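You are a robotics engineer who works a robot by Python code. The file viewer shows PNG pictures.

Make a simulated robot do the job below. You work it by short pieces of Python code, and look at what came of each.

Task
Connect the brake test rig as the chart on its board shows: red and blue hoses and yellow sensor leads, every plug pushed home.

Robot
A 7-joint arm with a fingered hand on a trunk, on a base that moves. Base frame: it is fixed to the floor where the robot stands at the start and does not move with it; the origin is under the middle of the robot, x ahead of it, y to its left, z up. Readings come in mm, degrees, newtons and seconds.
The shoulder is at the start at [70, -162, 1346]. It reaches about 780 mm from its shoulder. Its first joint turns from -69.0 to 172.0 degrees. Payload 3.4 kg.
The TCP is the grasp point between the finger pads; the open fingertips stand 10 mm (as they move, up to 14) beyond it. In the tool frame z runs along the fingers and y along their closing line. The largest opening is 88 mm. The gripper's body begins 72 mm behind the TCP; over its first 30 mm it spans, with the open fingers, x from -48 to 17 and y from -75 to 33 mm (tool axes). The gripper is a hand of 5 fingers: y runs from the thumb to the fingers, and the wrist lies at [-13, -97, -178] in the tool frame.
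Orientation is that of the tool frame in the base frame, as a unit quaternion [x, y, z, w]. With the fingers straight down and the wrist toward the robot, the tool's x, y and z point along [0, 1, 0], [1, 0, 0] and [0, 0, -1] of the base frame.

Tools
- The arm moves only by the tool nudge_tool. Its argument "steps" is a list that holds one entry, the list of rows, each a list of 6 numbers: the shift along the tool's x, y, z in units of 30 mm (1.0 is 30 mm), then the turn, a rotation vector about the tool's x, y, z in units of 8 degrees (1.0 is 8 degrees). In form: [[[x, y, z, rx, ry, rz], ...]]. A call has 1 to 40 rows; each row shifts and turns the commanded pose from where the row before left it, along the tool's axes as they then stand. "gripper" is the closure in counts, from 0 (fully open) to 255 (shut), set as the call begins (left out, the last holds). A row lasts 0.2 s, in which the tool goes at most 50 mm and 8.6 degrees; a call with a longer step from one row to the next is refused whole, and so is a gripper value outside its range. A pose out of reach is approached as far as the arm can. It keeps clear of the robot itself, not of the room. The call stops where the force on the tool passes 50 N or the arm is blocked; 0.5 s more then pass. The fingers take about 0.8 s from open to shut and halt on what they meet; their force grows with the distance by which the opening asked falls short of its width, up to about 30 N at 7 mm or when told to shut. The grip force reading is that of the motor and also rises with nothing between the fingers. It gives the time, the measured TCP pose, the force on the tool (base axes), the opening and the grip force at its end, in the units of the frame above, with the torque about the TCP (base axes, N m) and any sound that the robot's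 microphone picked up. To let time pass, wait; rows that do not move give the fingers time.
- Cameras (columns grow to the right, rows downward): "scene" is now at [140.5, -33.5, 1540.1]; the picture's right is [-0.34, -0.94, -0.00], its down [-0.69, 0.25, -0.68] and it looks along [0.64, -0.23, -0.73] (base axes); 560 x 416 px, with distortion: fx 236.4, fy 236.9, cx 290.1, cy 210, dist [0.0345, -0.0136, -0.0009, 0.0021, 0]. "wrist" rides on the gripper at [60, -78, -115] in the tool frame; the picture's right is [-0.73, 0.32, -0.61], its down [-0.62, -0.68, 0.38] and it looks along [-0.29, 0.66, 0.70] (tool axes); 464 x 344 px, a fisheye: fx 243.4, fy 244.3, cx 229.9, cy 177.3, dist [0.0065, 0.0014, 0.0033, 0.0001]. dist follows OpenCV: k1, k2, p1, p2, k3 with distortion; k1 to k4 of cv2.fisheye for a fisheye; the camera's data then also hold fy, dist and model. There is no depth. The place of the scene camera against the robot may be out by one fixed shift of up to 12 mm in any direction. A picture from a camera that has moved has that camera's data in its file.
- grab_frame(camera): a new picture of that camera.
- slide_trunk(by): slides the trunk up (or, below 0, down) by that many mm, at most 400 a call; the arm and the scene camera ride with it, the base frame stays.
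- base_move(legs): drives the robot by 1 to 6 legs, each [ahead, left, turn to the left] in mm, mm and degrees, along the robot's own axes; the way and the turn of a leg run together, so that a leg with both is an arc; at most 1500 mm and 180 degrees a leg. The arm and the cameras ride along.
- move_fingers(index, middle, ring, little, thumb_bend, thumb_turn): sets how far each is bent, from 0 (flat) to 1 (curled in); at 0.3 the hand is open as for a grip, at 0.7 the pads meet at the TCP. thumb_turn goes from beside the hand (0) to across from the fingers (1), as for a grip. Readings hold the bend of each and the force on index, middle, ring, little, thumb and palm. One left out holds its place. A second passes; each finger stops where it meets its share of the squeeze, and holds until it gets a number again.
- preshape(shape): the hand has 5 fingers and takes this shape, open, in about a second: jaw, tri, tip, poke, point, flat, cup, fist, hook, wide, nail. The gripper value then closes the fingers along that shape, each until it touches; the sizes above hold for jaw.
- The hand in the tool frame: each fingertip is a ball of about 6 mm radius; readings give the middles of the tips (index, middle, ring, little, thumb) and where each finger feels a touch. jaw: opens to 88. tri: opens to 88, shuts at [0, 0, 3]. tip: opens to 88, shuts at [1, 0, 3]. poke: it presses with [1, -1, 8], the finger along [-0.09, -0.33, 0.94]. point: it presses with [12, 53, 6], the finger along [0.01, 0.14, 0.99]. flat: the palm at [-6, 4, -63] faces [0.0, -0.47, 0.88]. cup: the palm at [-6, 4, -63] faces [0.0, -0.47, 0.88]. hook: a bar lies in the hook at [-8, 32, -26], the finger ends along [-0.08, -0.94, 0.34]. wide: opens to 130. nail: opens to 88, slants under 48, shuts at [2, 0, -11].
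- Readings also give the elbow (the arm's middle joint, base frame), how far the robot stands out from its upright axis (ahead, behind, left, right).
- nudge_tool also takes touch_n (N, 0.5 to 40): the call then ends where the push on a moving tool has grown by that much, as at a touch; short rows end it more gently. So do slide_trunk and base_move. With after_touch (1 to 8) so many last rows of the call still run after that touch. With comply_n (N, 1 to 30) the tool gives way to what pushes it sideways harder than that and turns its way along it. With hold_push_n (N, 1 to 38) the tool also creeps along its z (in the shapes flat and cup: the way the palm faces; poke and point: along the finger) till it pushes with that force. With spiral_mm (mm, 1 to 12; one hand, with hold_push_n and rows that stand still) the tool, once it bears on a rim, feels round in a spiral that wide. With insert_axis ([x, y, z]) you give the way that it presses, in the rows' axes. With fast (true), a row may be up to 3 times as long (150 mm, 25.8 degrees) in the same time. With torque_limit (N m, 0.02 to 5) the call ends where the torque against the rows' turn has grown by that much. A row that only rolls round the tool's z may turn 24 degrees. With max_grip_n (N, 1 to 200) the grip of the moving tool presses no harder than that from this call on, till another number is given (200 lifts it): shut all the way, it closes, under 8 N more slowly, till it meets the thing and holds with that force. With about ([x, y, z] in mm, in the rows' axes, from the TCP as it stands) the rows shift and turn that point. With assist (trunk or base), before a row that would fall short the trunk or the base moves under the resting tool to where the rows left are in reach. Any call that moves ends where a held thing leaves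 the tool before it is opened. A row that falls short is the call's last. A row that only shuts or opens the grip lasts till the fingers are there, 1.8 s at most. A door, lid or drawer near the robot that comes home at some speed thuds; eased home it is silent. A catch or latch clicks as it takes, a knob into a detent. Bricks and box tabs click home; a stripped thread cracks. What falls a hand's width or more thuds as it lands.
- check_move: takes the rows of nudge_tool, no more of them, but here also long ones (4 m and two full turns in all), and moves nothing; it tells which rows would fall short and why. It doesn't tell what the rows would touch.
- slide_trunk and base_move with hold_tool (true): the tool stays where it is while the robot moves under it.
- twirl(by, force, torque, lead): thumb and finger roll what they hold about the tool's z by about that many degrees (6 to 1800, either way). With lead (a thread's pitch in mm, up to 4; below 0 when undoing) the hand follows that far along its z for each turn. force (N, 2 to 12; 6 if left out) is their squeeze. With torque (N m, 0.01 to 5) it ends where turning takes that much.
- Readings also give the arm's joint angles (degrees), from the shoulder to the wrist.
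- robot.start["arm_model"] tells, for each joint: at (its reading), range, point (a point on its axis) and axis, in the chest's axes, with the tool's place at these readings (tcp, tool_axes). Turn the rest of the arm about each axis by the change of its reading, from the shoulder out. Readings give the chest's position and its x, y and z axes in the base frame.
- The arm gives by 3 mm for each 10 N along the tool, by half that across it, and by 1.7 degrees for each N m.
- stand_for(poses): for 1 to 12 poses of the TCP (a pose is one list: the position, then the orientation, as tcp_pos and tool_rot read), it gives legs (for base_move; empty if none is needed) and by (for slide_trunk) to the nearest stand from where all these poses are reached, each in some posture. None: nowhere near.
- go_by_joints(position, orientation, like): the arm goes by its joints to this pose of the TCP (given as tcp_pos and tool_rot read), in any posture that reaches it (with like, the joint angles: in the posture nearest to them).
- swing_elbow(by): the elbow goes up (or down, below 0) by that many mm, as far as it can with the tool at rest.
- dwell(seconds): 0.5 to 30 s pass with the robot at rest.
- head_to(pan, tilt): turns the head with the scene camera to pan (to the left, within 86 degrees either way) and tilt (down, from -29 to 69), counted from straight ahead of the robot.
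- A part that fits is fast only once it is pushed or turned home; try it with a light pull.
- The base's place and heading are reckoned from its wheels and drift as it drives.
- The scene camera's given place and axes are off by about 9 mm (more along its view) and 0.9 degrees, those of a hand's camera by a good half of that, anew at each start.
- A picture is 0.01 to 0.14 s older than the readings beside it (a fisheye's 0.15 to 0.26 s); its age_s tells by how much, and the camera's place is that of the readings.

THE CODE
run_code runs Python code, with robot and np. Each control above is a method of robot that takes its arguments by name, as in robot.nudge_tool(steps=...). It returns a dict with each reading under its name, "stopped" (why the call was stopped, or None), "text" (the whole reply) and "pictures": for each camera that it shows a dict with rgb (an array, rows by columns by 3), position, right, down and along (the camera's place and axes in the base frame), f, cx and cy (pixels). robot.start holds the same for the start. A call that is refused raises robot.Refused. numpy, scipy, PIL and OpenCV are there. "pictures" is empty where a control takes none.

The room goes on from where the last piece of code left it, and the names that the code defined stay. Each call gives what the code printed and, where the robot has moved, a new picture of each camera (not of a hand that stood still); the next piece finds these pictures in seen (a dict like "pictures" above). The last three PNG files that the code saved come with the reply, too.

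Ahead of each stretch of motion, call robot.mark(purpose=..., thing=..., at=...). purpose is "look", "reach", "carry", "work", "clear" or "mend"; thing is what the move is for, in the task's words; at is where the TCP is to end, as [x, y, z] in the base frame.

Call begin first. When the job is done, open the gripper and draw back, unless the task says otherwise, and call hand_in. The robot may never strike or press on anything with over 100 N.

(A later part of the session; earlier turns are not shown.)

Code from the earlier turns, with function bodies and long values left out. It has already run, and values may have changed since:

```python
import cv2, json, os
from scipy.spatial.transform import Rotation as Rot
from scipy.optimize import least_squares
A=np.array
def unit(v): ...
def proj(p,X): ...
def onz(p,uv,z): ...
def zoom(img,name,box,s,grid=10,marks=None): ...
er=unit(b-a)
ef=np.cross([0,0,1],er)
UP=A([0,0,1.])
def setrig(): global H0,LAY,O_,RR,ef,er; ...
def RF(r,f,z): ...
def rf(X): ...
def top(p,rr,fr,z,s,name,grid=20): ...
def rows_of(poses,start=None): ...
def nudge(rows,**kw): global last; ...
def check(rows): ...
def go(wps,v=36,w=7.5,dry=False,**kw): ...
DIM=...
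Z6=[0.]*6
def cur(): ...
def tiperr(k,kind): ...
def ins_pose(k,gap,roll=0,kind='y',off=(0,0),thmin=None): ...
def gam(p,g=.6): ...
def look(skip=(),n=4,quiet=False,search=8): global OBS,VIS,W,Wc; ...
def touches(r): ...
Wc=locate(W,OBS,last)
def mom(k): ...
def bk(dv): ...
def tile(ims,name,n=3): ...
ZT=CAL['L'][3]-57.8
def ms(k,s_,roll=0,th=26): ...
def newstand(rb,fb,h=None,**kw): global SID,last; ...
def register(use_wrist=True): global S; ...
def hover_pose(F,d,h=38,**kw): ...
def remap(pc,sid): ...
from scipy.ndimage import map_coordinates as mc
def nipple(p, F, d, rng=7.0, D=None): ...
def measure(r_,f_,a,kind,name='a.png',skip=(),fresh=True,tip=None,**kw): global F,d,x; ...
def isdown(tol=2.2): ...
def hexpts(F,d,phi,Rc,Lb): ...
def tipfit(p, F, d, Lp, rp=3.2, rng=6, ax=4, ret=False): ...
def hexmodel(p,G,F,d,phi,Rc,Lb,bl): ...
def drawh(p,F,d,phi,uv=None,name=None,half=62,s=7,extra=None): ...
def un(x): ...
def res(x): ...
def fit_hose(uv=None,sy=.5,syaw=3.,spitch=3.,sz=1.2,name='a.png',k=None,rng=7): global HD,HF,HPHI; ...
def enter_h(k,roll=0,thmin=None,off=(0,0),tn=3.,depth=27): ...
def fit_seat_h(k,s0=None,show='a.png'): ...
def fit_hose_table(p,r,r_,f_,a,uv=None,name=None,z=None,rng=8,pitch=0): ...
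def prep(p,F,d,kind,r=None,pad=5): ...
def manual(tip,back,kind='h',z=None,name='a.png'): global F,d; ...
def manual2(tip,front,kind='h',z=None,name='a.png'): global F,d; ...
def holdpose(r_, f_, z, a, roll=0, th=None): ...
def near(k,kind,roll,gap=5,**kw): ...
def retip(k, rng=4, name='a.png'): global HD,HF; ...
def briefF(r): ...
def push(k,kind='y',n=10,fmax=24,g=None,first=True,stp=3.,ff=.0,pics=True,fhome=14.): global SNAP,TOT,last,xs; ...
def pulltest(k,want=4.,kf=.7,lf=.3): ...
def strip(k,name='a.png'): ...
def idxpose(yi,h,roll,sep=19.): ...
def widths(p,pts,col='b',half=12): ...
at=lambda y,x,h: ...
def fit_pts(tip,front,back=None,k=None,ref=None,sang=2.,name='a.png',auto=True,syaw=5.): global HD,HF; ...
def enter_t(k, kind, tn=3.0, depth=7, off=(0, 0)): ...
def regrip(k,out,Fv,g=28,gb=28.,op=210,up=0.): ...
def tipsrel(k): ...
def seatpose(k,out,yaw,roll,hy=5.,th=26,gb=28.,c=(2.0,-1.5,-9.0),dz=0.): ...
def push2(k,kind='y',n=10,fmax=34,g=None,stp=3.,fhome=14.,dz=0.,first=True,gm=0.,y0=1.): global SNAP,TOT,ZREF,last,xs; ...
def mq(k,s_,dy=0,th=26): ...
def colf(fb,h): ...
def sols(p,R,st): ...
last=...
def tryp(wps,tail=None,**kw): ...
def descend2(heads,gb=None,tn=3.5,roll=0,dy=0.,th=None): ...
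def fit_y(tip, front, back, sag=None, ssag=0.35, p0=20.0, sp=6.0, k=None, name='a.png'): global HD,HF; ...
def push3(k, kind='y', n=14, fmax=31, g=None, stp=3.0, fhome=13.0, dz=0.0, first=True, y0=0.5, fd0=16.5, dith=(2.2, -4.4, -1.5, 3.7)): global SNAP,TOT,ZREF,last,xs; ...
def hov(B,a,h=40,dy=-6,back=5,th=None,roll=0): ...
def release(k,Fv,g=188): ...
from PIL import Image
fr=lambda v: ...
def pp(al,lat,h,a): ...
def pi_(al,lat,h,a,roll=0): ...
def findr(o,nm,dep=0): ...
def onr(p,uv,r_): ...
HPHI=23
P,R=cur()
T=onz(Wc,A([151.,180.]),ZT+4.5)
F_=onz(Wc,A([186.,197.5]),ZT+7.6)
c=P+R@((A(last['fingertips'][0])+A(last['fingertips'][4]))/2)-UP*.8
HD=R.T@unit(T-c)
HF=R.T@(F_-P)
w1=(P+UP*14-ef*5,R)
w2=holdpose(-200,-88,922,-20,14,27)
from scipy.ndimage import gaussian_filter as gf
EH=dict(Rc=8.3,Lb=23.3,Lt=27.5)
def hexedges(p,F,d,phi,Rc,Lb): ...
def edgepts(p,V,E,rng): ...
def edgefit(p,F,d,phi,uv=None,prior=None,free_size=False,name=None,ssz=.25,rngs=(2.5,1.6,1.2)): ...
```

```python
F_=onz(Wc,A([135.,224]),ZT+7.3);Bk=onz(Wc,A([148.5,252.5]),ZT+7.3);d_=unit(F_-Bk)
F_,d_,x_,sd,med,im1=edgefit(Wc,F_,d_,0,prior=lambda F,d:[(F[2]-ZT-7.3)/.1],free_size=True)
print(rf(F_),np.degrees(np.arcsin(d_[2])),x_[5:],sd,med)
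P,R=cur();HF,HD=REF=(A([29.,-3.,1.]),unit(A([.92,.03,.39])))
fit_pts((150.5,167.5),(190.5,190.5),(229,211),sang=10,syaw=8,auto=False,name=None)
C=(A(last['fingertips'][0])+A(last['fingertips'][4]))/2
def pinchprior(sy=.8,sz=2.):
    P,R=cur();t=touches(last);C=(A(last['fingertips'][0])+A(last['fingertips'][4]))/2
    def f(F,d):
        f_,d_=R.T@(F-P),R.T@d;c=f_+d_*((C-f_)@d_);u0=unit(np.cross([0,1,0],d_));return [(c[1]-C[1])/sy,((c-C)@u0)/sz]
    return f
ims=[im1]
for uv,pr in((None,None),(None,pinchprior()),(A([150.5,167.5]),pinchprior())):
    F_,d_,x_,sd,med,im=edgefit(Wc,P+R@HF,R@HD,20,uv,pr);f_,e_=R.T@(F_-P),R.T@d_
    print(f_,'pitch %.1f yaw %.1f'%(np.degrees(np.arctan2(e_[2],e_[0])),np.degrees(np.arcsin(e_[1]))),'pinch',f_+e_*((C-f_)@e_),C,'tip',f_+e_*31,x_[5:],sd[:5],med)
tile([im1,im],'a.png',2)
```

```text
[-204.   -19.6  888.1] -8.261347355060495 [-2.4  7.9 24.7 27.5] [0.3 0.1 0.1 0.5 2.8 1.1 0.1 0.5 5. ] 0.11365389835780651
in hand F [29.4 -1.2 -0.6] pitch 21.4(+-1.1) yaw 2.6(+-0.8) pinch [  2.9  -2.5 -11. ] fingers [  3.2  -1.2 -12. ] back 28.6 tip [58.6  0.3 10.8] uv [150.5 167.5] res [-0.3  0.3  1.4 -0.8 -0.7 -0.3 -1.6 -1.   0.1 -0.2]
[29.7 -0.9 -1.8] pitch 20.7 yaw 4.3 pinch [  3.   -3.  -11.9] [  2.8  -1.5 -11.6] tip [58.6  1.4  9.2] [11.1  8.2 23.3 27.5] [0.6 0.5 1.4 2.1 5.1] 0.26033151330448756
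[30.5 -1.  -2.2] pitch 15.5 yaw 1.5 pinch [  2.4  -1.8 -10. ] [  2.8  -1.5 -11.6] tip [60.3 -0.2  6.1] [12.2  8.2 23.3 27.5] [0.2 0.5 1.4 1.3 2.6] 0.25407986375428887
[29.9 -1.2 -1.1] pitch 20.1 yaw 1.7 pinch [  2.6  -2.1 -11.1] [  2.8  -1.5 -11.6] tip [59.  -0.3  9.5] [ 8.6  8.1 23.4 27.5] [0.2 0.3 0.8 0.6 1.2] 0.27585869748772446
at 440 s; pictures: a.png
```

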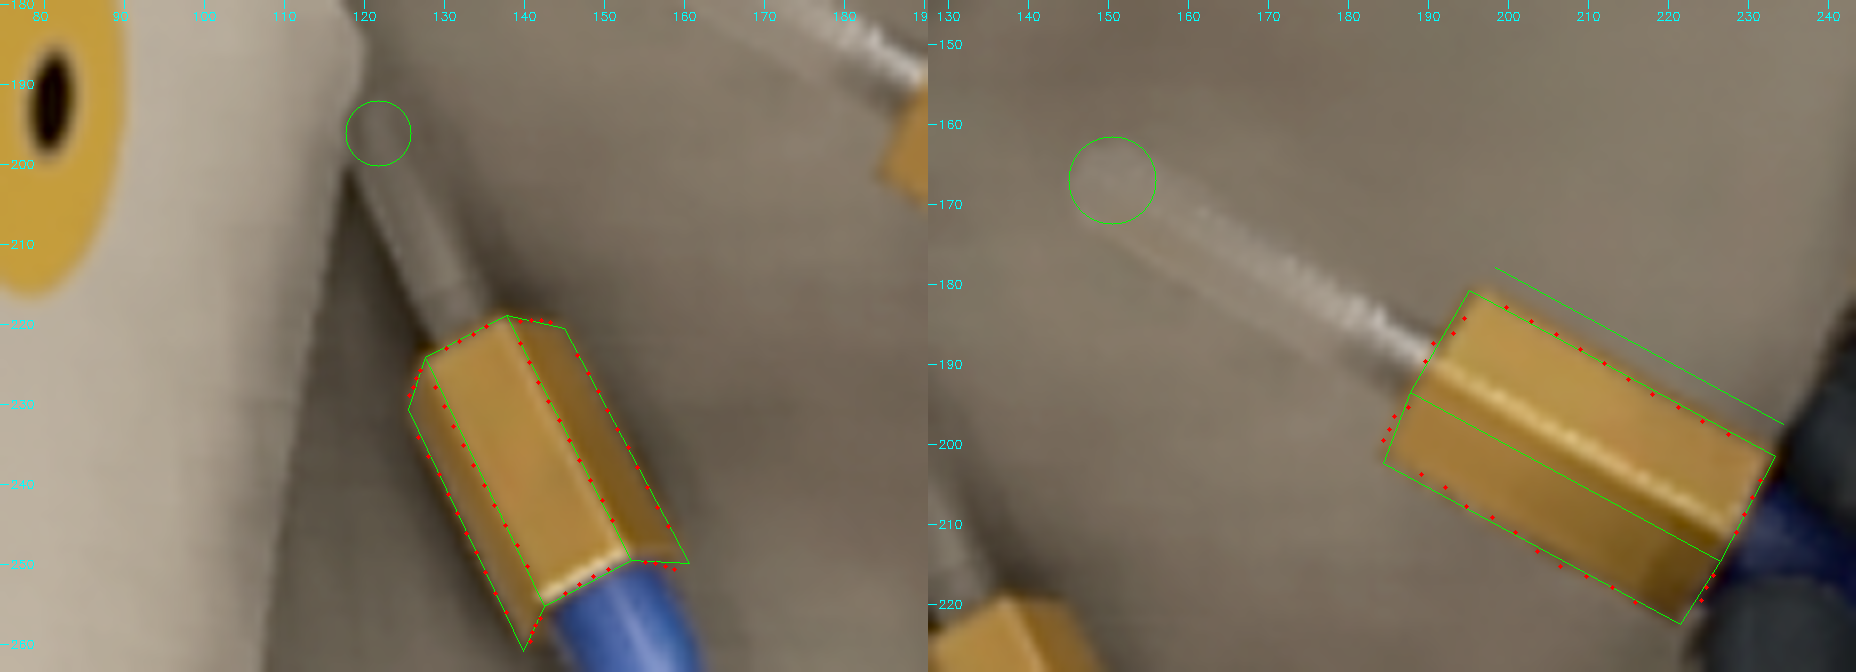

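```python
def edgescore(p,F,d,x):
    I=gf(p['rgb'].astype(float)**.8,(.45,.45,0));V=hexpts(F,d,*x[5:8]);U=proj(p,V);sc=0
    for a,b,kind in hexedges(p,F,d,*x[5:8]):
        e=unit(U[b]-U[a]);n=A([-e[1],e[0]]);L=np.linalg.norm(U[b]-U[a]);q=U[a]+np.linspace(.15,.85,10)[:,None]*(U[b]-U[a])
        g=np.stack([mc(I[...,k],(q+n*.8)[:,::-1].T,order=1)-mc(I[...,k],(q-n*.8)[:,::-1].T,order=1) for k in range(3)],1)
        sc+=L*(np.minimum(np.linalg.norm(g,axis=1),6).mean()-2.2)
    return sc
def edgefit2(p,F,d,uv=None,prior=None,name=None,phis=range(0,60,10),**kw):
    out=[]
    for ph in phis:
        try: o=edgefit(p,F,d,ph,uv,prior,**kw);out.append((edgescore(p,o[0],o[1],o[2]),o))
        except Exception as e: pass
    o=max(out,key=lambda a:a[0])[1]
    if name: Image.fromarray(o[5]).save(name)
    return o
EH.update(Rc=8.0,Lb=24.0,Lt=27.8)
F_=onz(Wc,A([135.,224]),ZT+7.3);Bk=onz(Wc,A([148.5,252.5]),ZT+7.3);d_=unit(F_-Bk)
o=edgefit2(Wc,F_,d_);print('bench plug',rf(o[0]),o[0][2]-ZT,np.degrees(np.arcsin(o[1][2])),o[2][5:],o[3][:5])
def inhand(uv=None,name='a.png',sz=2.,store=True,**kw):
    global HF,HD,HPHI
    P,R=cur();C=(A(last['fingertips'][0])+A(last['fingertips'][4]))/2
    F_,d_,x_,sd,med,im=edgefit2(Wc,P+R@HF,R@HD,None if uv is None else A(uv,float),pinchprior(sz=sz),name,**kw);f_,e_=R.T@(F_-P),R.T@d_;c=f_+e_*((C-f_)@e_)
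    print('F',f_,'pitch %.1f yaw %.1f'%(np.degrees(np.arctan2(e_[2],e_[0])),np.degrees(np.arcsin(e_[1]))),'pinch-fingers',c-C,'back %.1f'%((f_-c)@e_),'tip',f_+e_*31,'size',x_[5:],'sd',sd[1:5],'med %.2f'%med,'uv',proj(Wc,F_+d_*x_[8]))
    if store: HF,HD,HPHI=f_,e_,x_[5]
inhand(store=False,name='b.png');inhand((150.5,167.5))
```

```text
bench plug [-204.3  -19.9  889.8] 8.96508948087228 -6.039650419220809 [-2.2  7.9 24.  27.8] [1.  0.3 2.3 0.5 2.2]
F [28.6  0.3  2.8] pitch 19.8 yaw 3.6 pinch-fingers [-1.6 -0.   4.5] back 29.2 tip [57.7  2.3 13.3] size [-13.7   7.8  24.   27.8] sd [0.4 1.2 1.2 3.4] med 0.16 uv [151.7 168.1]
F [29.1 -0.1  2.2] pitch 17.8 yaw 2.1 pinch-fingers [-1.6  0.2  4.9] back 29.3 tip [58.6  1.  11.6] size [-13.6   7.8  24.   27.8] sd [0.2 0.7 0.4 1. ] med 0.18 uv [150.6 167.5]
at 440 s; pictures: b.png, a.png
```

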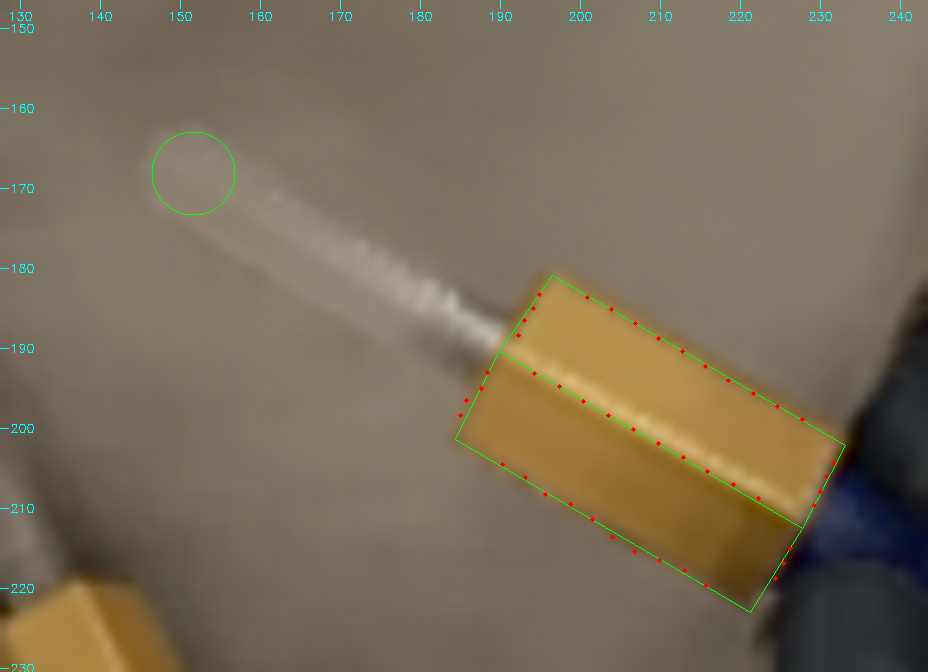

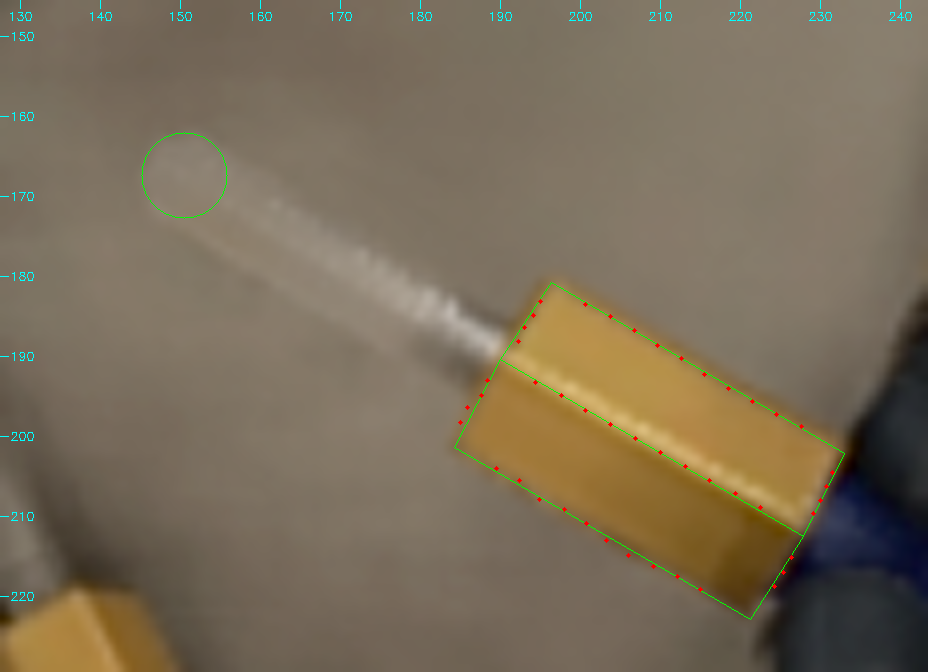

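```python
H1=(HF.copy(),HD.copy())
for sz_ in [(7.7,23.3,27.0),(7.7,23.0,26.8),(7.7,23.3,27.5)]:
    EH.update(Rc=sz_[0],Lb=sz_[1],Lt=sz_[2]);inhand((150.5,167.5),sz=1.,store=False,name=None,phis=[45])
EH.update(Rc=7.7,Lb=23.3,Lt=27.0);inhand((150.5,167.5),sz=1.,name=None,phis=[45])
DIM['h']['Lp']=30.2
for roll in(42,35):
    pt,Rt=ins_pose('BH',15,roll,'h');w3=holdpose(-230,-88,934,-10,roll*.8,22)
    tryp([w3,(pt,Rt)],[(pt+ef*46,Rt)],v=14,w=5)
```

```text
F [29.8 -2.2 -0.8] pitch 17.2 yaw 1.7 pinch-fingers [-0.6 -1.6  2.3] back 29.0 tip [59.4 -1.2  8.4] size [46.3  7.6 23.3 27. ] sd [0.3 0.8 0.5 1.2] med 0.15 uv [150.5 167.5]
F [30.1 -2.8 -1.7] pitch 17.1 yaw 1.7 pinch-fingers [-0.4 -2.2  1.4] back 28.9 tip [59.7 -1.9  7.4] size [46.5  7.5 23.  26.8] sd [0.3 0.7 0.5 1.1] med 0.15 uv [150.5 167.4]
F [29.6 -1.9 -0.4] pitch 18.5 yaw 2.6 pinch-fingers [-0.6 -1.7  2.1] back 28.9 tip [58.9 -0.5  9.5] size [46.2  7.6 23.3 27.5] sd [0.3 0.8 0.5 1.1] med 0.17 uv [150.5 167.5]
F [29.8 -2.2 -0.8] pitch 17.2 yaw 1.7 pinch-fingers [-0.6 -1.6  2.3] back 29.0 tip [59.4 -1.2  8.4] size [46.3  7.6 23.3 27. ] sd [0.3 0.8 0.5 1.2] med 0.15 uv [150.5 167.5]
10 every row is in reach
8 every row is in reach
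at 440 s; pictures: scene, wrist
```

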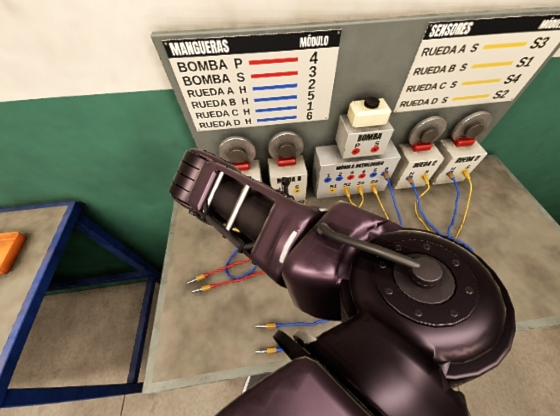

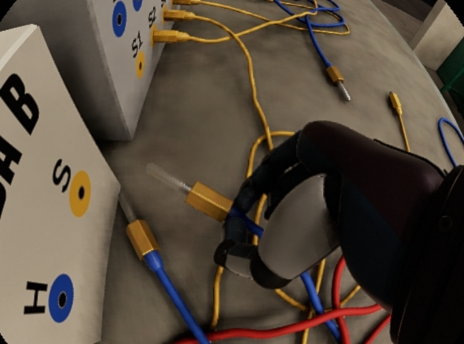

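```python
pt,Rt=ins_pose('BH',11,42,'h');w3=holdpose(-230,-86,934,-10,33,21)
robot.mark(purpose='carry',thing='blue hose plug to B H',at=pt.tolist())
go([w3,(pt-ef*5,Rt),(pt,Rt)],v=14,w=5,gripper=255,max_grip_n=16)
look(n=8);P,R=cur();uv,sc,_=tipfit(Wc,P+R@HF,R@HD,30.2,rng=7,ax=4);print(uv,sc)
inhand(uv,sz=1.);tiperr('BH','h');zoom(gam(Wc,.6)['rgb'],'b.png',(110,135,260,245),7,marks=[proj(Wc,RF(*LAY['BH']))])
```

```text
t 442.8 tcp [-260.3  -69.8  929.3] F [-0.6 -0.1  0.2] w 4.4 ff [6.1, 0.1, 0.0, 0.0, 5.4, 0.0] tips [3.1, 6.9, -10.9] [1.0, -10.3, -11.7] q [77, 2, 136, 91, -49, -46, 18] el [-377. -237. 1305.] zc 1393.5 | None ['touch: [[3.9, 3.2, -8.9], -, -, -, [1.9, -5.6, -9.9]]', "joints allow a turn about the tool's z of: [80.0, -180.0]"]
vis [-260.4  -70.2  929. ] cam [-236.5  -50.9 1074. ] {'AH': [0.0, -0.0], 'AS': [0.0, 0.1], 'BH': [-0.1, -0.1], 'BS': [0.1, 0.0]} []
[148.2 165.5] 1.4657358735651629
F [30.9 -4.6 -4.8] pitch 10.9 yaw -2.6 pinch-fingers [-0.2 -1.6  0.9] back 29.6 tip [61.3 -6.   1. ] size [19.4  7.7 23.3 27. ] sd [0.1 0.6 0.3 1.3] med 0.12 uv [148.3 165.5]
tip-socket [2.7, -12.39, 7.83] yaw -0.8 pitch 7.7
at 443 s; pictures: scene, wrist, a.png, b.png
```

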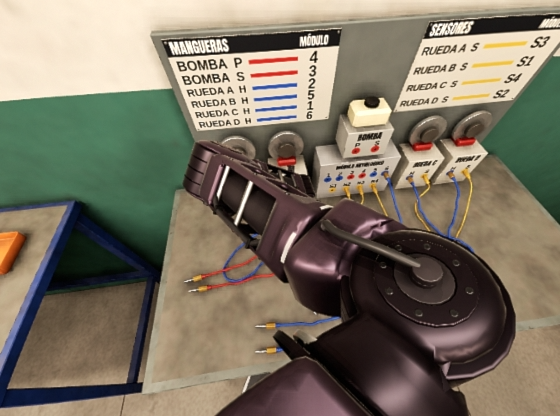

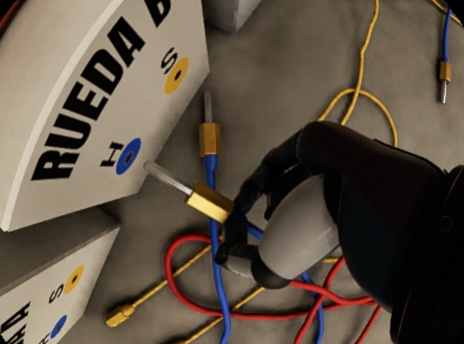

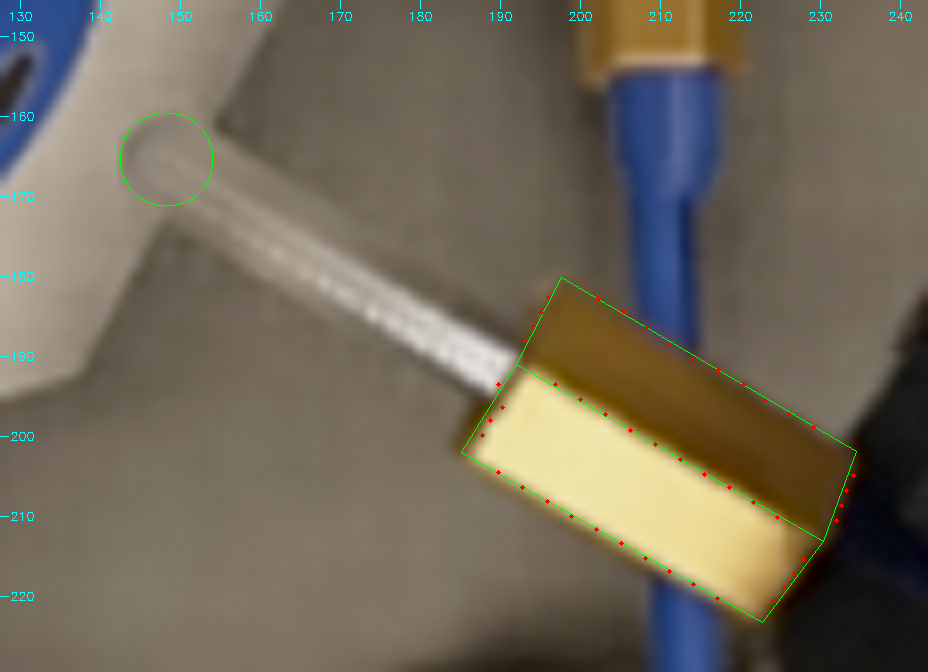

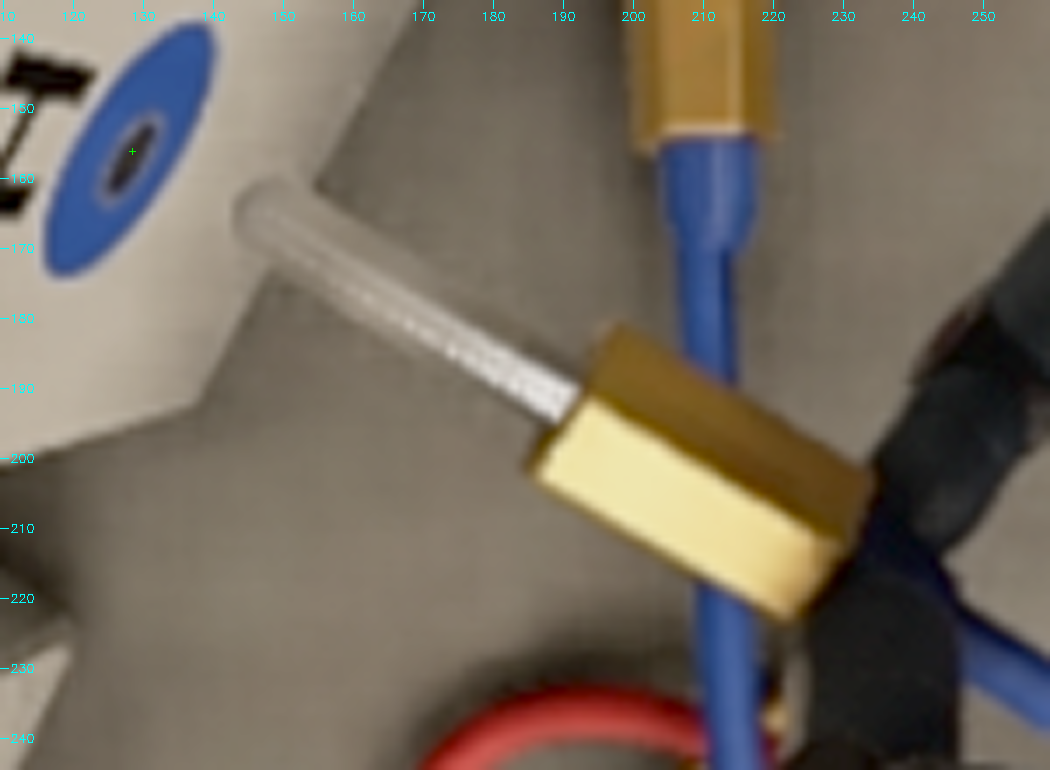

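```python
near('BH','h',42,4.5,thmin=14,off=(0,-.5))
look(n=8);P,R=cur();uv,sc,_=tipfit(Wc,P+R@HF,R@HD,30.2,rng=5,ax=2.5);print(uv,sc)
inhand(uv,sz=1.);tiperr('BH','h');zoom(gam(Wc,.6)['rgb'],'b.png',(110,135,260,245),7,marks=[proj(Wc,RF(*LAY['BH']))])
```

```text
t 444.0 tcp [-264.8  -63.6  927.4] F [ 0.3 -0.1 -0.6] w 4.4 ff [6.4, 0.0, 0.0, 0.0, 5.5, 0.0] tips [3.1, 6.9, -10.9] [1.0, -10.3, -11.7] q [78, 4, 137, 86, -63, -43, 30] el [-368. -232. 1311.] zc 1393.5 | None ['touch: [[2.0, 3.4, -9.6], -, -, -, [1.6, -5.5, -10.7]]', "joints allow a turn about the tool's z of: [70.0, -170.0]"]
vis [-264.4  -62.5  926.9] cam [-240.9  -30.5 1069.7] {'AS': [0.0, 0.1], 'BH': [-0.0, -0.0], 'BS': [0.0, -0.0]} []
[147.7 166.2] 1.6235231942152737
F [30.8 -5.  -5.2] pitch 10.0 yaw -3.8 pinch-fingers [-0.3 -1.4  1. ] back 29.6 tip [61.3 -7.1  0.2] size [20.5  7.7 23.3 27. ] sd [0.1 0.6 0.3 1.4] med 0.15 uv [147.8 166.1]
tip-socket [-0.43, -3.58, 1.68] yaw -1.8 pitch 3.9
at 444 s; pictures: scene, wrist, a.png, b.png
```

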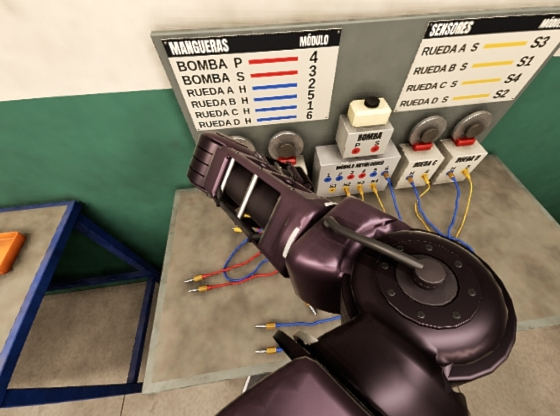

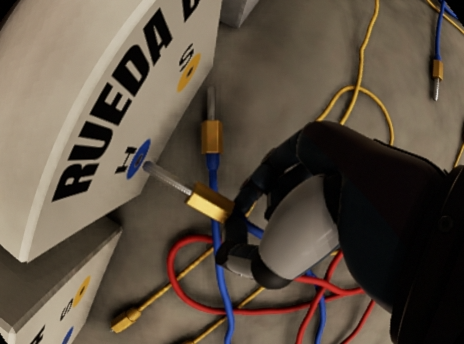

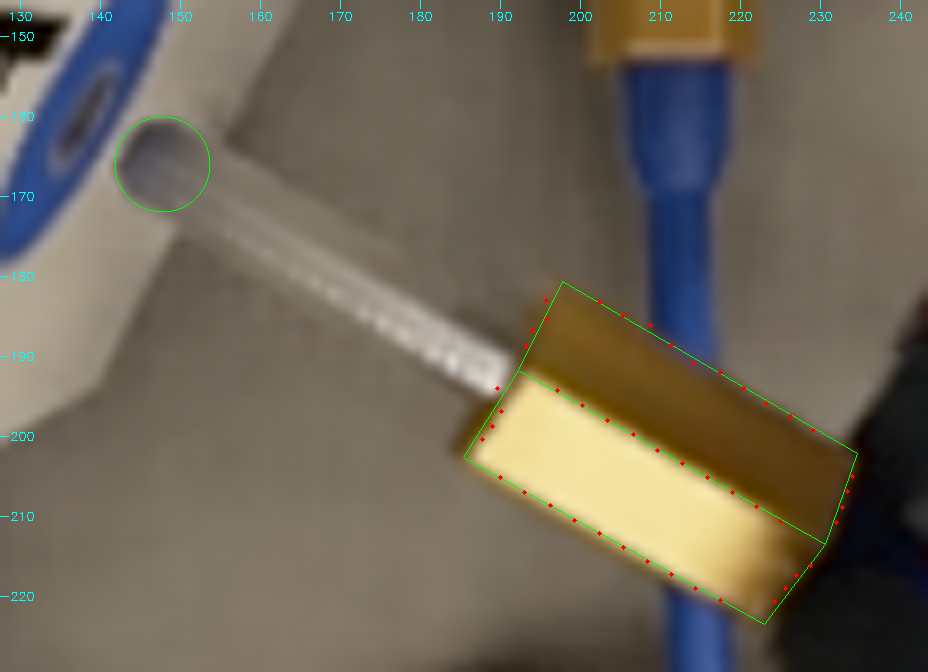

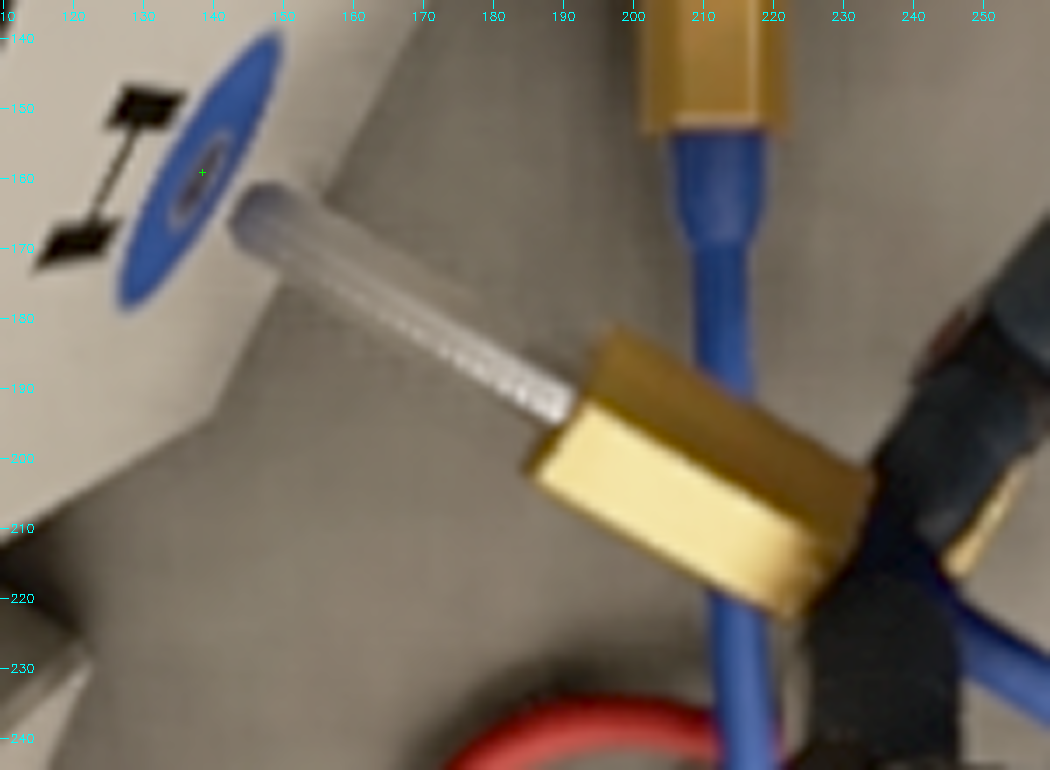

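```python
robot.mark(purpose='work',thing='hose plug into BH',at=(cur()[0]+ef*33).tolist())
nudge([bk(-UP*1.4+er*.1+ef*.8),bk(-UP*.8+ef*1.2),bk(ef*1.3),bk(ef*1.3),bk(ef*1.3),bk(ef*1.3),bk(ef*.8)],touch_n=2.6)
look(n=8);P,R=cur();tiperr('BH','h');mom('BH')
H2=(HF.copy(),HD.copy());inhand(None,sz=1.,store=False)
zoom(gam(Wc,.6)['rgb'],'b.png',(110,135,260,245),7,marks=[proj(Wc,RF(*LAY['BH'])),proj(Wc,P+R@(HF+HD*27))])
```

```text
t 446.0 tcp [-265.5  -56.1  924.4] F [-0.4 -0.3 -0.1] w 2.7 ff [14.8, 0.0, 0.0, 0.1, 13.7, 0.0] tips [3.0, 5.6, -9.6] [2.1, -10.9, -12.2] q [78, 4, 136, 83, -65, -43, 33] el [-363. -228. 1309.] zc 1393.5 | None ['touch: [[2.6, 2.6, -7.6], -, -, -, [3.6, -6.4, -8.8]]', "joints allow a turn about the tool's z of: [70.0, -170.0]"]
vis [-265.4  -54.2  924.8] cam [-242.1  -22.7 1067.8] {'AS': [0.0, 0.0]} []
tip-socket [-1.63, 4.7, -0.13] yaw -1.6 pitch 4.1
F [-0.4 -0.3 -0.1] M about hole [ 60.9  18.1 -11. ]
F [32.2 -5.8 -7.6] pitch 4.7 yaw -5.7 pinch-fingers [-0.1 -0.2  0.8] back 29.9 tip [62.9 -8.9 -5.1] size [20.1  7.6 23.3 27. ] sd [0.4 2.4 0.7 3.6] med 0.13 uv [147.  162.3]
at 446 s; pictures: scene, wrist, a.png, b.png
```

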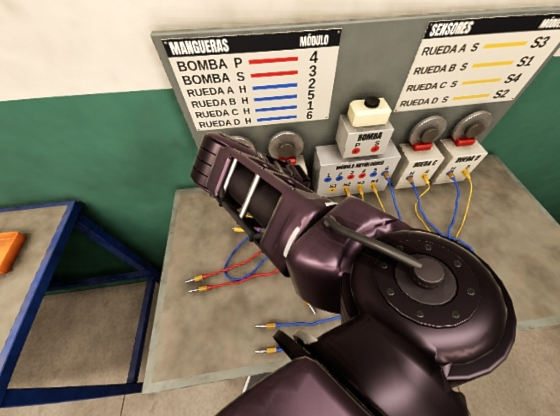

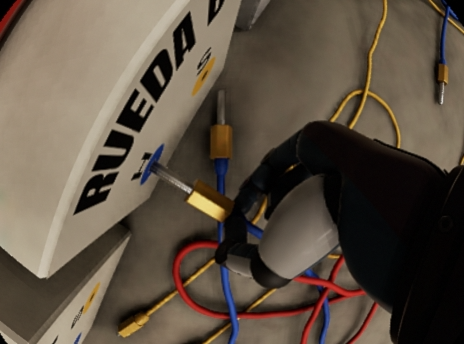

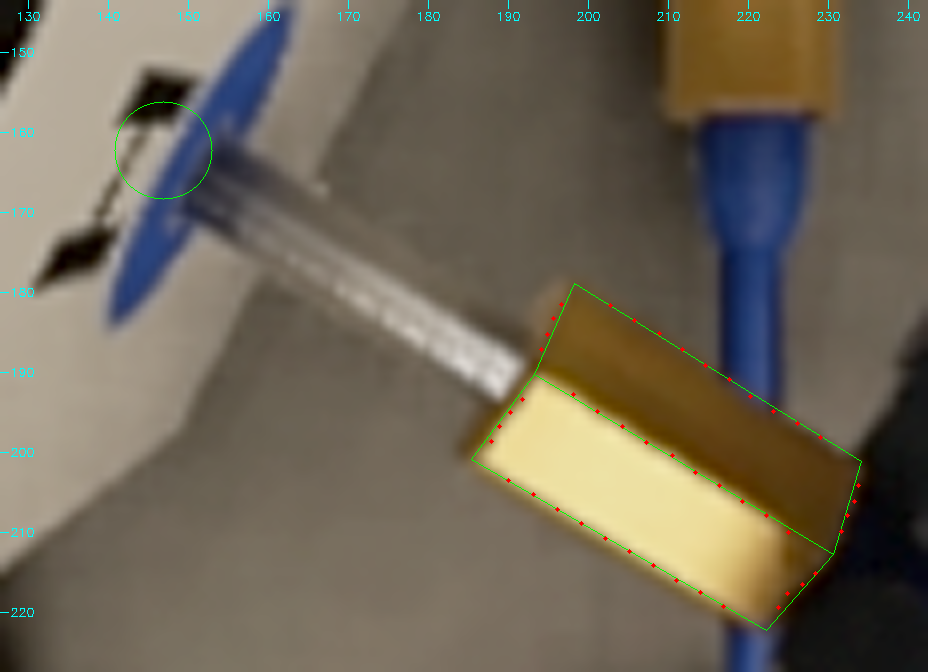

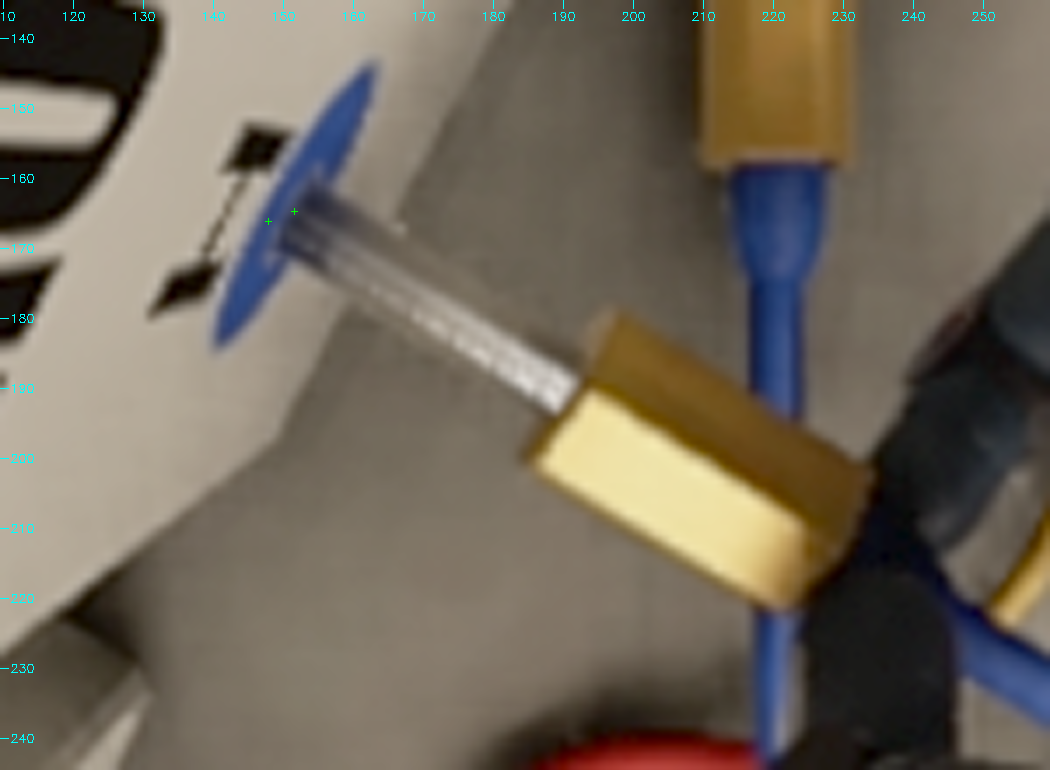

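```python
m=tipsrel('BH')
dv=-er*(m[0]-.6)-UP*(m[2]-.8);print(dv@RR)
nudge([bk(dv*.5+ef*1.2),bk(dv*.5+ef*1.5)]+[bk(ef*2)]*6,touch_n=4)
look();xs,im=fit_seat_h('BH',None,None);Image.fromarray(im).save('a.png');mom('BH');tipsrel('BH')
```

```text
index [  3.  -53.9 -10.5] thumb [ -7.8 -54.7   2.2] mid [ -2.4 -54.3  -4.2]
[3. 0. 5.]
t 447.8 tcp [-262.8  -48.8  930.4] F [-0.2 -0.8 -0.5] w 1.6 ff [16.4, 0.1, 0.0, 0.1, 15.9, 0.0] tips [3.0, 5.6, -9.6] [0.7, -10.5, -10.9] q [78, 5, 136, 82, -67, -43, 34] el [-360. -227. 1312.] zc 1393.5 | stopped in row 6: the force on the tool changed by as much as was asked; the commanded pose now lies on the row's line, as far along as the tool got ['touch: [[2.4, 2.9, -8.0], -, -, -, [3.2, -5.9, -7.7]]', "joints allow a turn about the tool's z of: [70.0, -170.0]", "stopped in row 6: the force on the tool changed by as much as was asked; the commanded pose now lies on the row's line, as far along as the tool got"]
vis [-262.1  -49.4  930. ] cam [-238.8  -17.4 1072.9] {} []
seat: out 20.3 yaw -0.8 lat -0.1 grip back 29.3 phi 25
F [-0.2 -0.8 -0.5] M about hole [ 43.1 -11.6   3.5]
index [  6.4 -49.   -5.3] thumb [ -5.3 -50.9   6. ] mid [  0.6 -50.    0.3]
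at 448 s; pictures: scene, wrist, a.png
```

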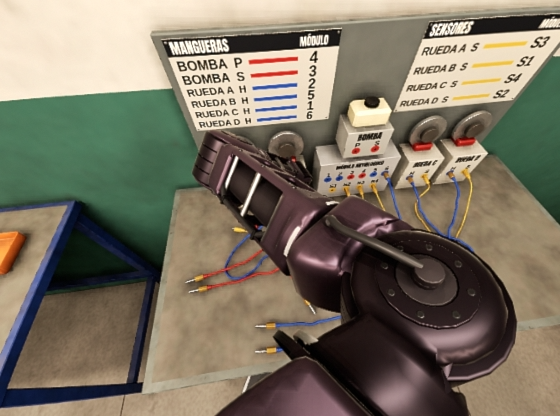

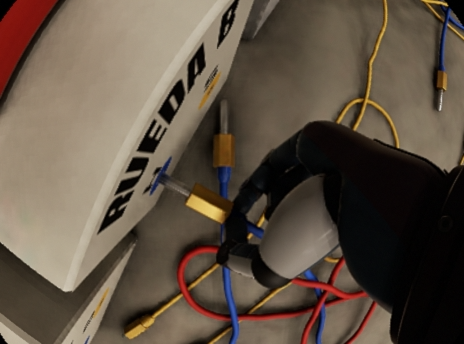

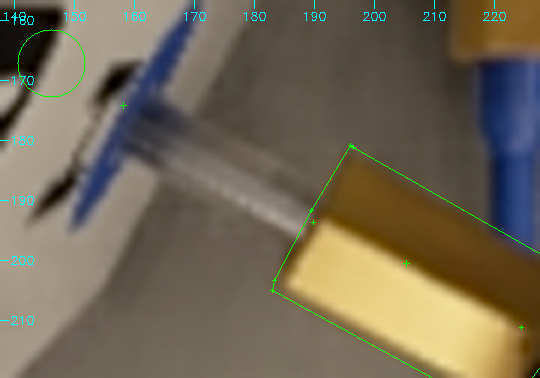

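```python
def tilt_about(th,fwd=1.,n=3,shift=np.zeros(3)):
    P,R=cur();c=(A(last['fingertips'][0])+A(last['fingertips'][4]))/2+[0,0,1.];dt=th-np.degrees(np.arcsin((R.T@ef)[2]));ps=[]
    for t in np.arange(1,n+1)/n:
        R2=R@Rot.from_rotvec([0,np.radians(dt*t),0]).as_matrix();ps.append((P+R@c+(ef*fwd+shift)*t-R2@c,R2))
    rows=rows_of(ps);t=check(rows+[bk(ef*12),bk(ef*14)]);print('tilt %.1f'%dt,t[:60]);return rows if t.startswith('every') else None
rows=tilt_about(21,1.5,3,-UP*.4);nudge(rows)
look(quiet=True);tipsrel('BH');P,R=cur();HD=R.T@ef;HF=R.T@(RF(*LAY['BH'])-ef*20-P)
push('BH','h',n=4,g=18,stp=[4,4.5,4.5,4])
```

```text
tilt 7.1 every row is in reach
fingertips at the last pose, as now be
t 448.9 tcp [-261.5  -47.8  930.7] F [-1.5 -3.2 -0.2] w 1.6 ff [17.8, 0.0, 0.0, 0.1, 17.0, 0.0] tips [3.0, 5.6, -9.6] [0.7, -10.5, -10.9] q [78, 3, 136, 86, -56, -41, 30] el [-369. -233. 1309.] zc 1392.9 | None ['touch: [[2.3, 2.8, -8.4], -, -, -, [2.8, -5.8, -8.4]]', "joints allow a turn about the tool's z of: [80.0, -180.0]"]
index [  7.  -47.9  -4.9] thumb [ -4.8 -49.8   6.1] mid [  1.1 -48.8   0.6]
F [-1.5 -3.2 -0.2] M about hole [-51.9 -11.4 -39.9]
t 449.6 tcp [-261.6  -45.5  929.7] w 1.5 ff 16.8 16.9   | F [-0.1 -7.1 -0.3] M about hole [-12.4  36.9 -17.4]
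seat: out 18.5 yaw -0.3 lat -0.3 grip back 28.4 phi 18
t 450.4 tcp [-260.   -42.   931.8] w 1.6 ff 18.0 17.8   | F [-0.1 -8.   1.5] M about hole [-127.7   22.7  -43.5]
seat: out 15.1 yaw 0.5 lat 0.2 grip back 28.0 phi 18
t 451.1 tcp [-261.5  -40.1  930.9] w 1.4 ff 22.2 17.9   | F [  0.6 -12.7   1.7] M about hole [-133.1    7.3  -16.3]
seat: out 12.7 yaw 0.2 lat -0.5 grip back 28.1 phi 24
t 451.9 tcp [-262.1  -35.8  932.1] w 1.4 ff 22.0 17.6   | F [  0.2 -12.6   0.5] M about hole [-107.1    0.8   -4.8]
seat: out 8.7 yaw -0.2 lat -0.8 grip back 28.2 phi 24
snap False commanded [-1.1 17.   2.6]
at 452 s; pictures: scene, wrist, a.png
```

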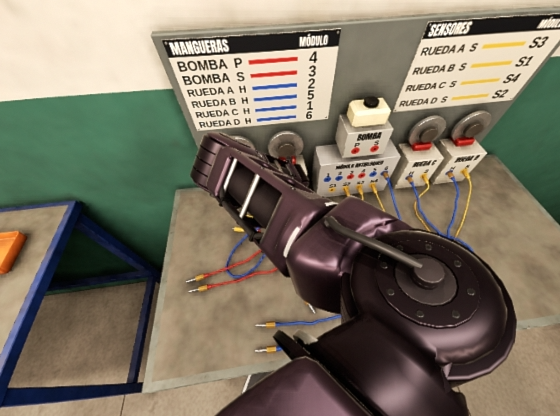

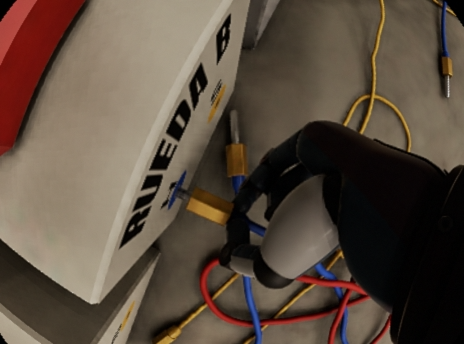

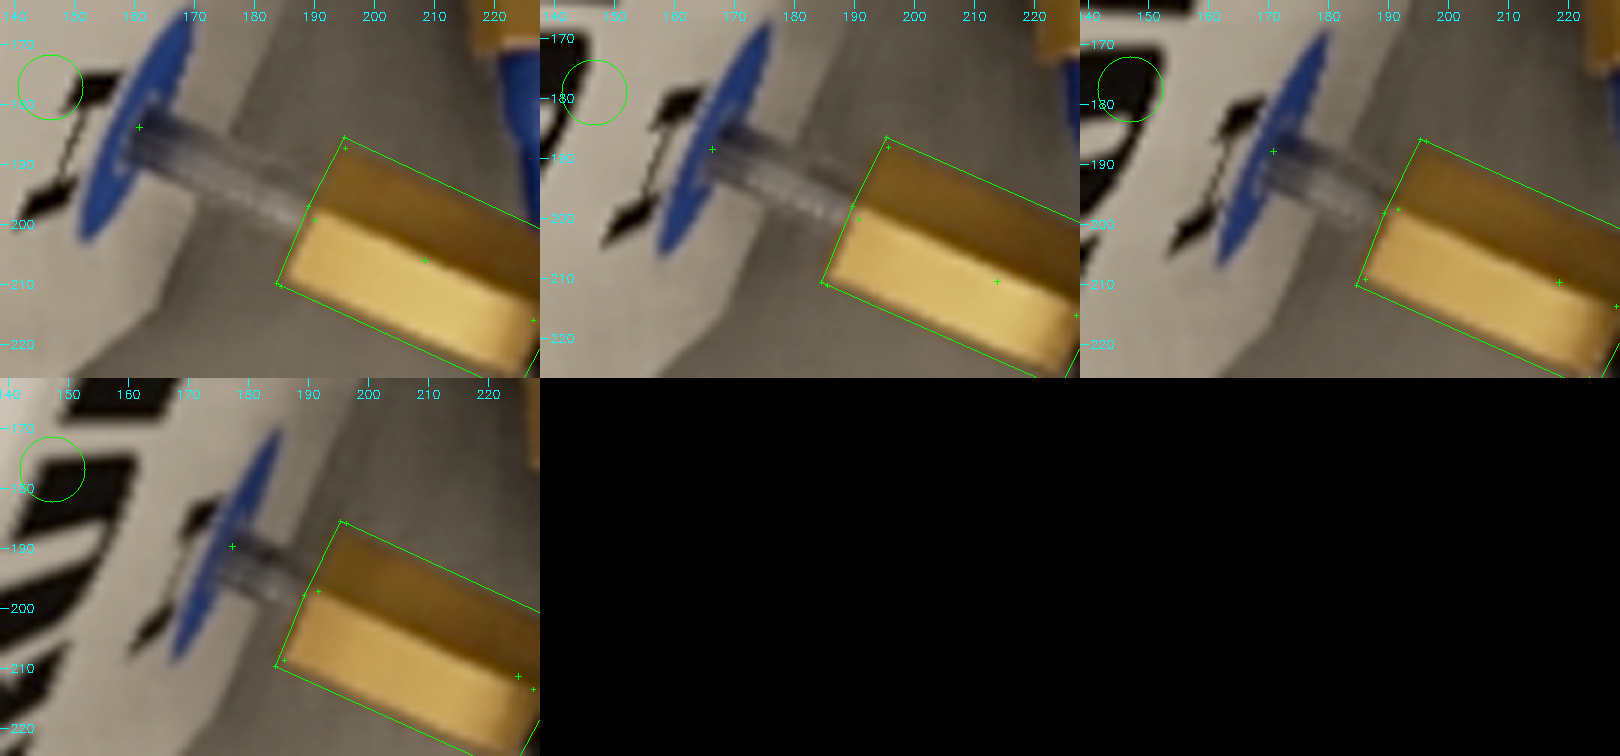

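```python
push('BH','h',n=5,first=False,stp=[4.5,4,3.5,3,3])
print(last['text'][:700])
```

```text
F [  0.2 -12.6   0.5] M about hole [-106.1    0.8   -5.8]
t 452.7 tcp [-262.1  -29.5  933.5] w 1.4 ff 21.7 16.8   | F [ 0.  -9.5 -1.4] M about hole [-23.1  21.4 -46.1]
seat: out 2.9 yaw 0.4 lat -0.4 grip back 28.2 phi 24
t 453.3 tcp [-260.8  -28.2  933.7] w 1.4 ff 25.4 16.6  snap | F [  0.8 -13.9  -2.3] M about hole [  5.3 -49.2 -41.8]
seat: out 1.5 yaw 0.2 lat -0.5 grip back 27.8 phi 24
t 454.0 tcp [-260.9  -28.1  933.8] w 1.4 ff 28.5 16.6   | F [  0.9 -18.1  -1.9] M about hole [-19.6 -13.3 -23.9]
seat: out 1.6 yaw 0.0 lat -0.5 grip back 27.7 phi 24
snap True commanded [-1.9 28.5  3.7]
time_s: 454.0
tcp_pos: [955.2, -28.5, 933.8]
tool_rot: [0.888, -0.259, 0.222, -0.309]
ft_force: [-17.9, 5.9, -1.2]
mean force: [-16.45, 5.65, -2.67]
wrist_torque: [-0.01, -0.02, -0.11]
width: 1.4
grasp_force: 17.7
shape: nail
bend: [0.75, 1.0, 1.0, 1.0, 0.5, 1.0]
finger forces: [28.5, 0.0, 0.0, 0.1, 16.6, 0.0]
fingertips: [[3.6, 7.4, -9.3], [-6.7, -1.8, -48.9], [-21.1, -3.8, -55.2], [-31.2, -4.2, -59.5], [0.0, -9.2, -10.7]]
touch: [[3.8, 3.8, -5.0], -, -, -, [0.8, -6.2, -7.7]]
joint angles: [77.9, 5.6, 136.0, 79.3, -62.9, -39.0, 36.8]
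elbow: [807.3, 131.4, 1308.6]
joints allow a turn about the tool's z of: [70.0, -170.0]
trunk travel left (down, up): [-880.0, 60.0]
robot x, y, heading: [392.
at 454 s; pictures: scene, wrist, a.png
```

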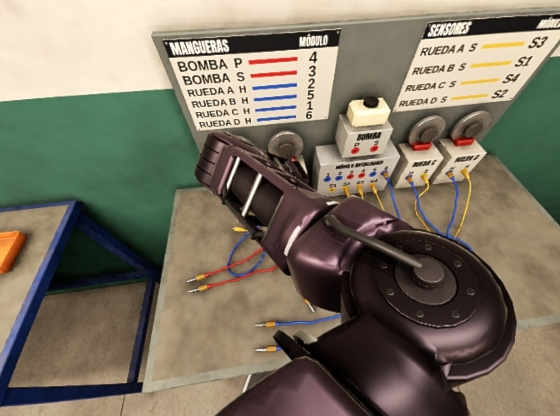

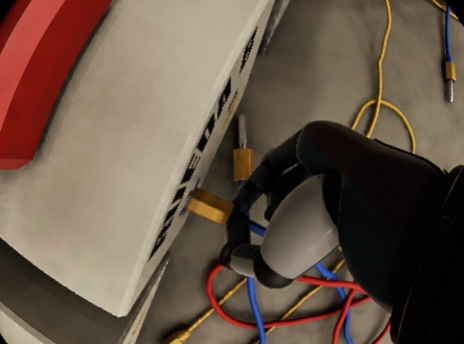

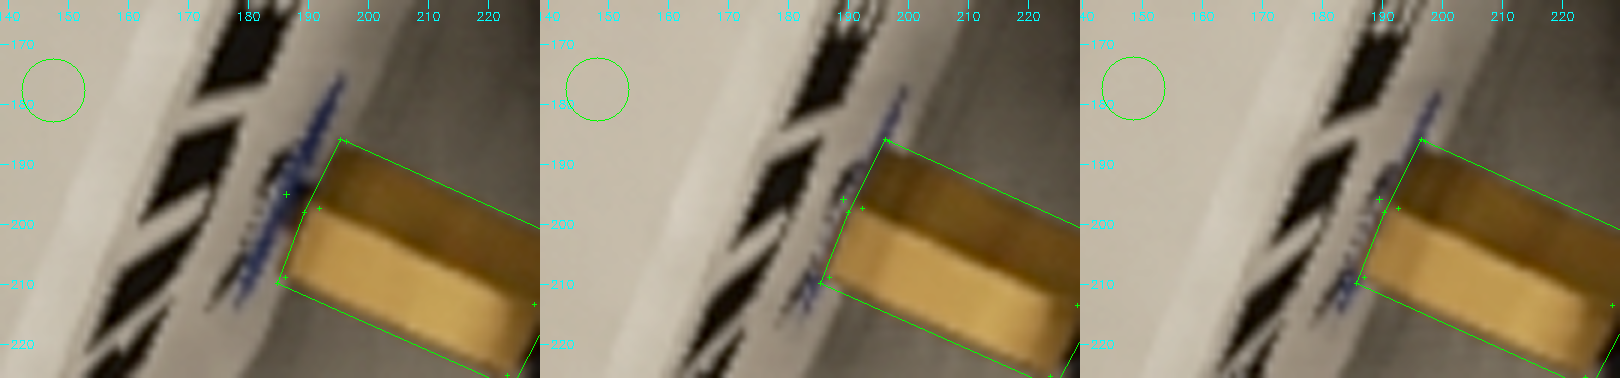

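```python
Fv=pulltest('BH',4,.66)
look(quiet=True);xs,im=fit_seat_h('BH',None,None);Image.fromarray(im).save('a.png')
top(gam(Wc,.6),(-480,20),(-300,20),ZT+4,2.4,'b.png',20)
```

```text
F [  0.9 -18.1  -1.9] M about hole [-33.  -15.5 -10.7]
t 455.3 tcp [-262.7  -29.7  933.2] F [ 1.7  7.6 -1. ] w 1.1 ff [17.8, 0.0, 0.0, 0.1, 16.2, 0.0] tips [3.5, 5.7, -10.1] [1.8, -9.9, -10.3] q [78, 4, 136, 82, -59, -40, 34] el [-363. -229. 1311.] zc 1393.1 | None ['mean force: [5.63, -4.77, -0.47]', 'touch: [[4.0, 3.4, -6.8], -, -, -, [3.6, -6.0, -8.6]]', "joints allow a turn about the tool's z of: [80.0, -170.0]"]
F [ 2.1  7.3 -0.7] M about hole [-42.8 -15.5  53.6]
seat: out 1.2 yaw -0.9 lat -0.7 grip back 30.0 phi 24
at 455 s; pictures: scene, wrist, a.png, b.png
```

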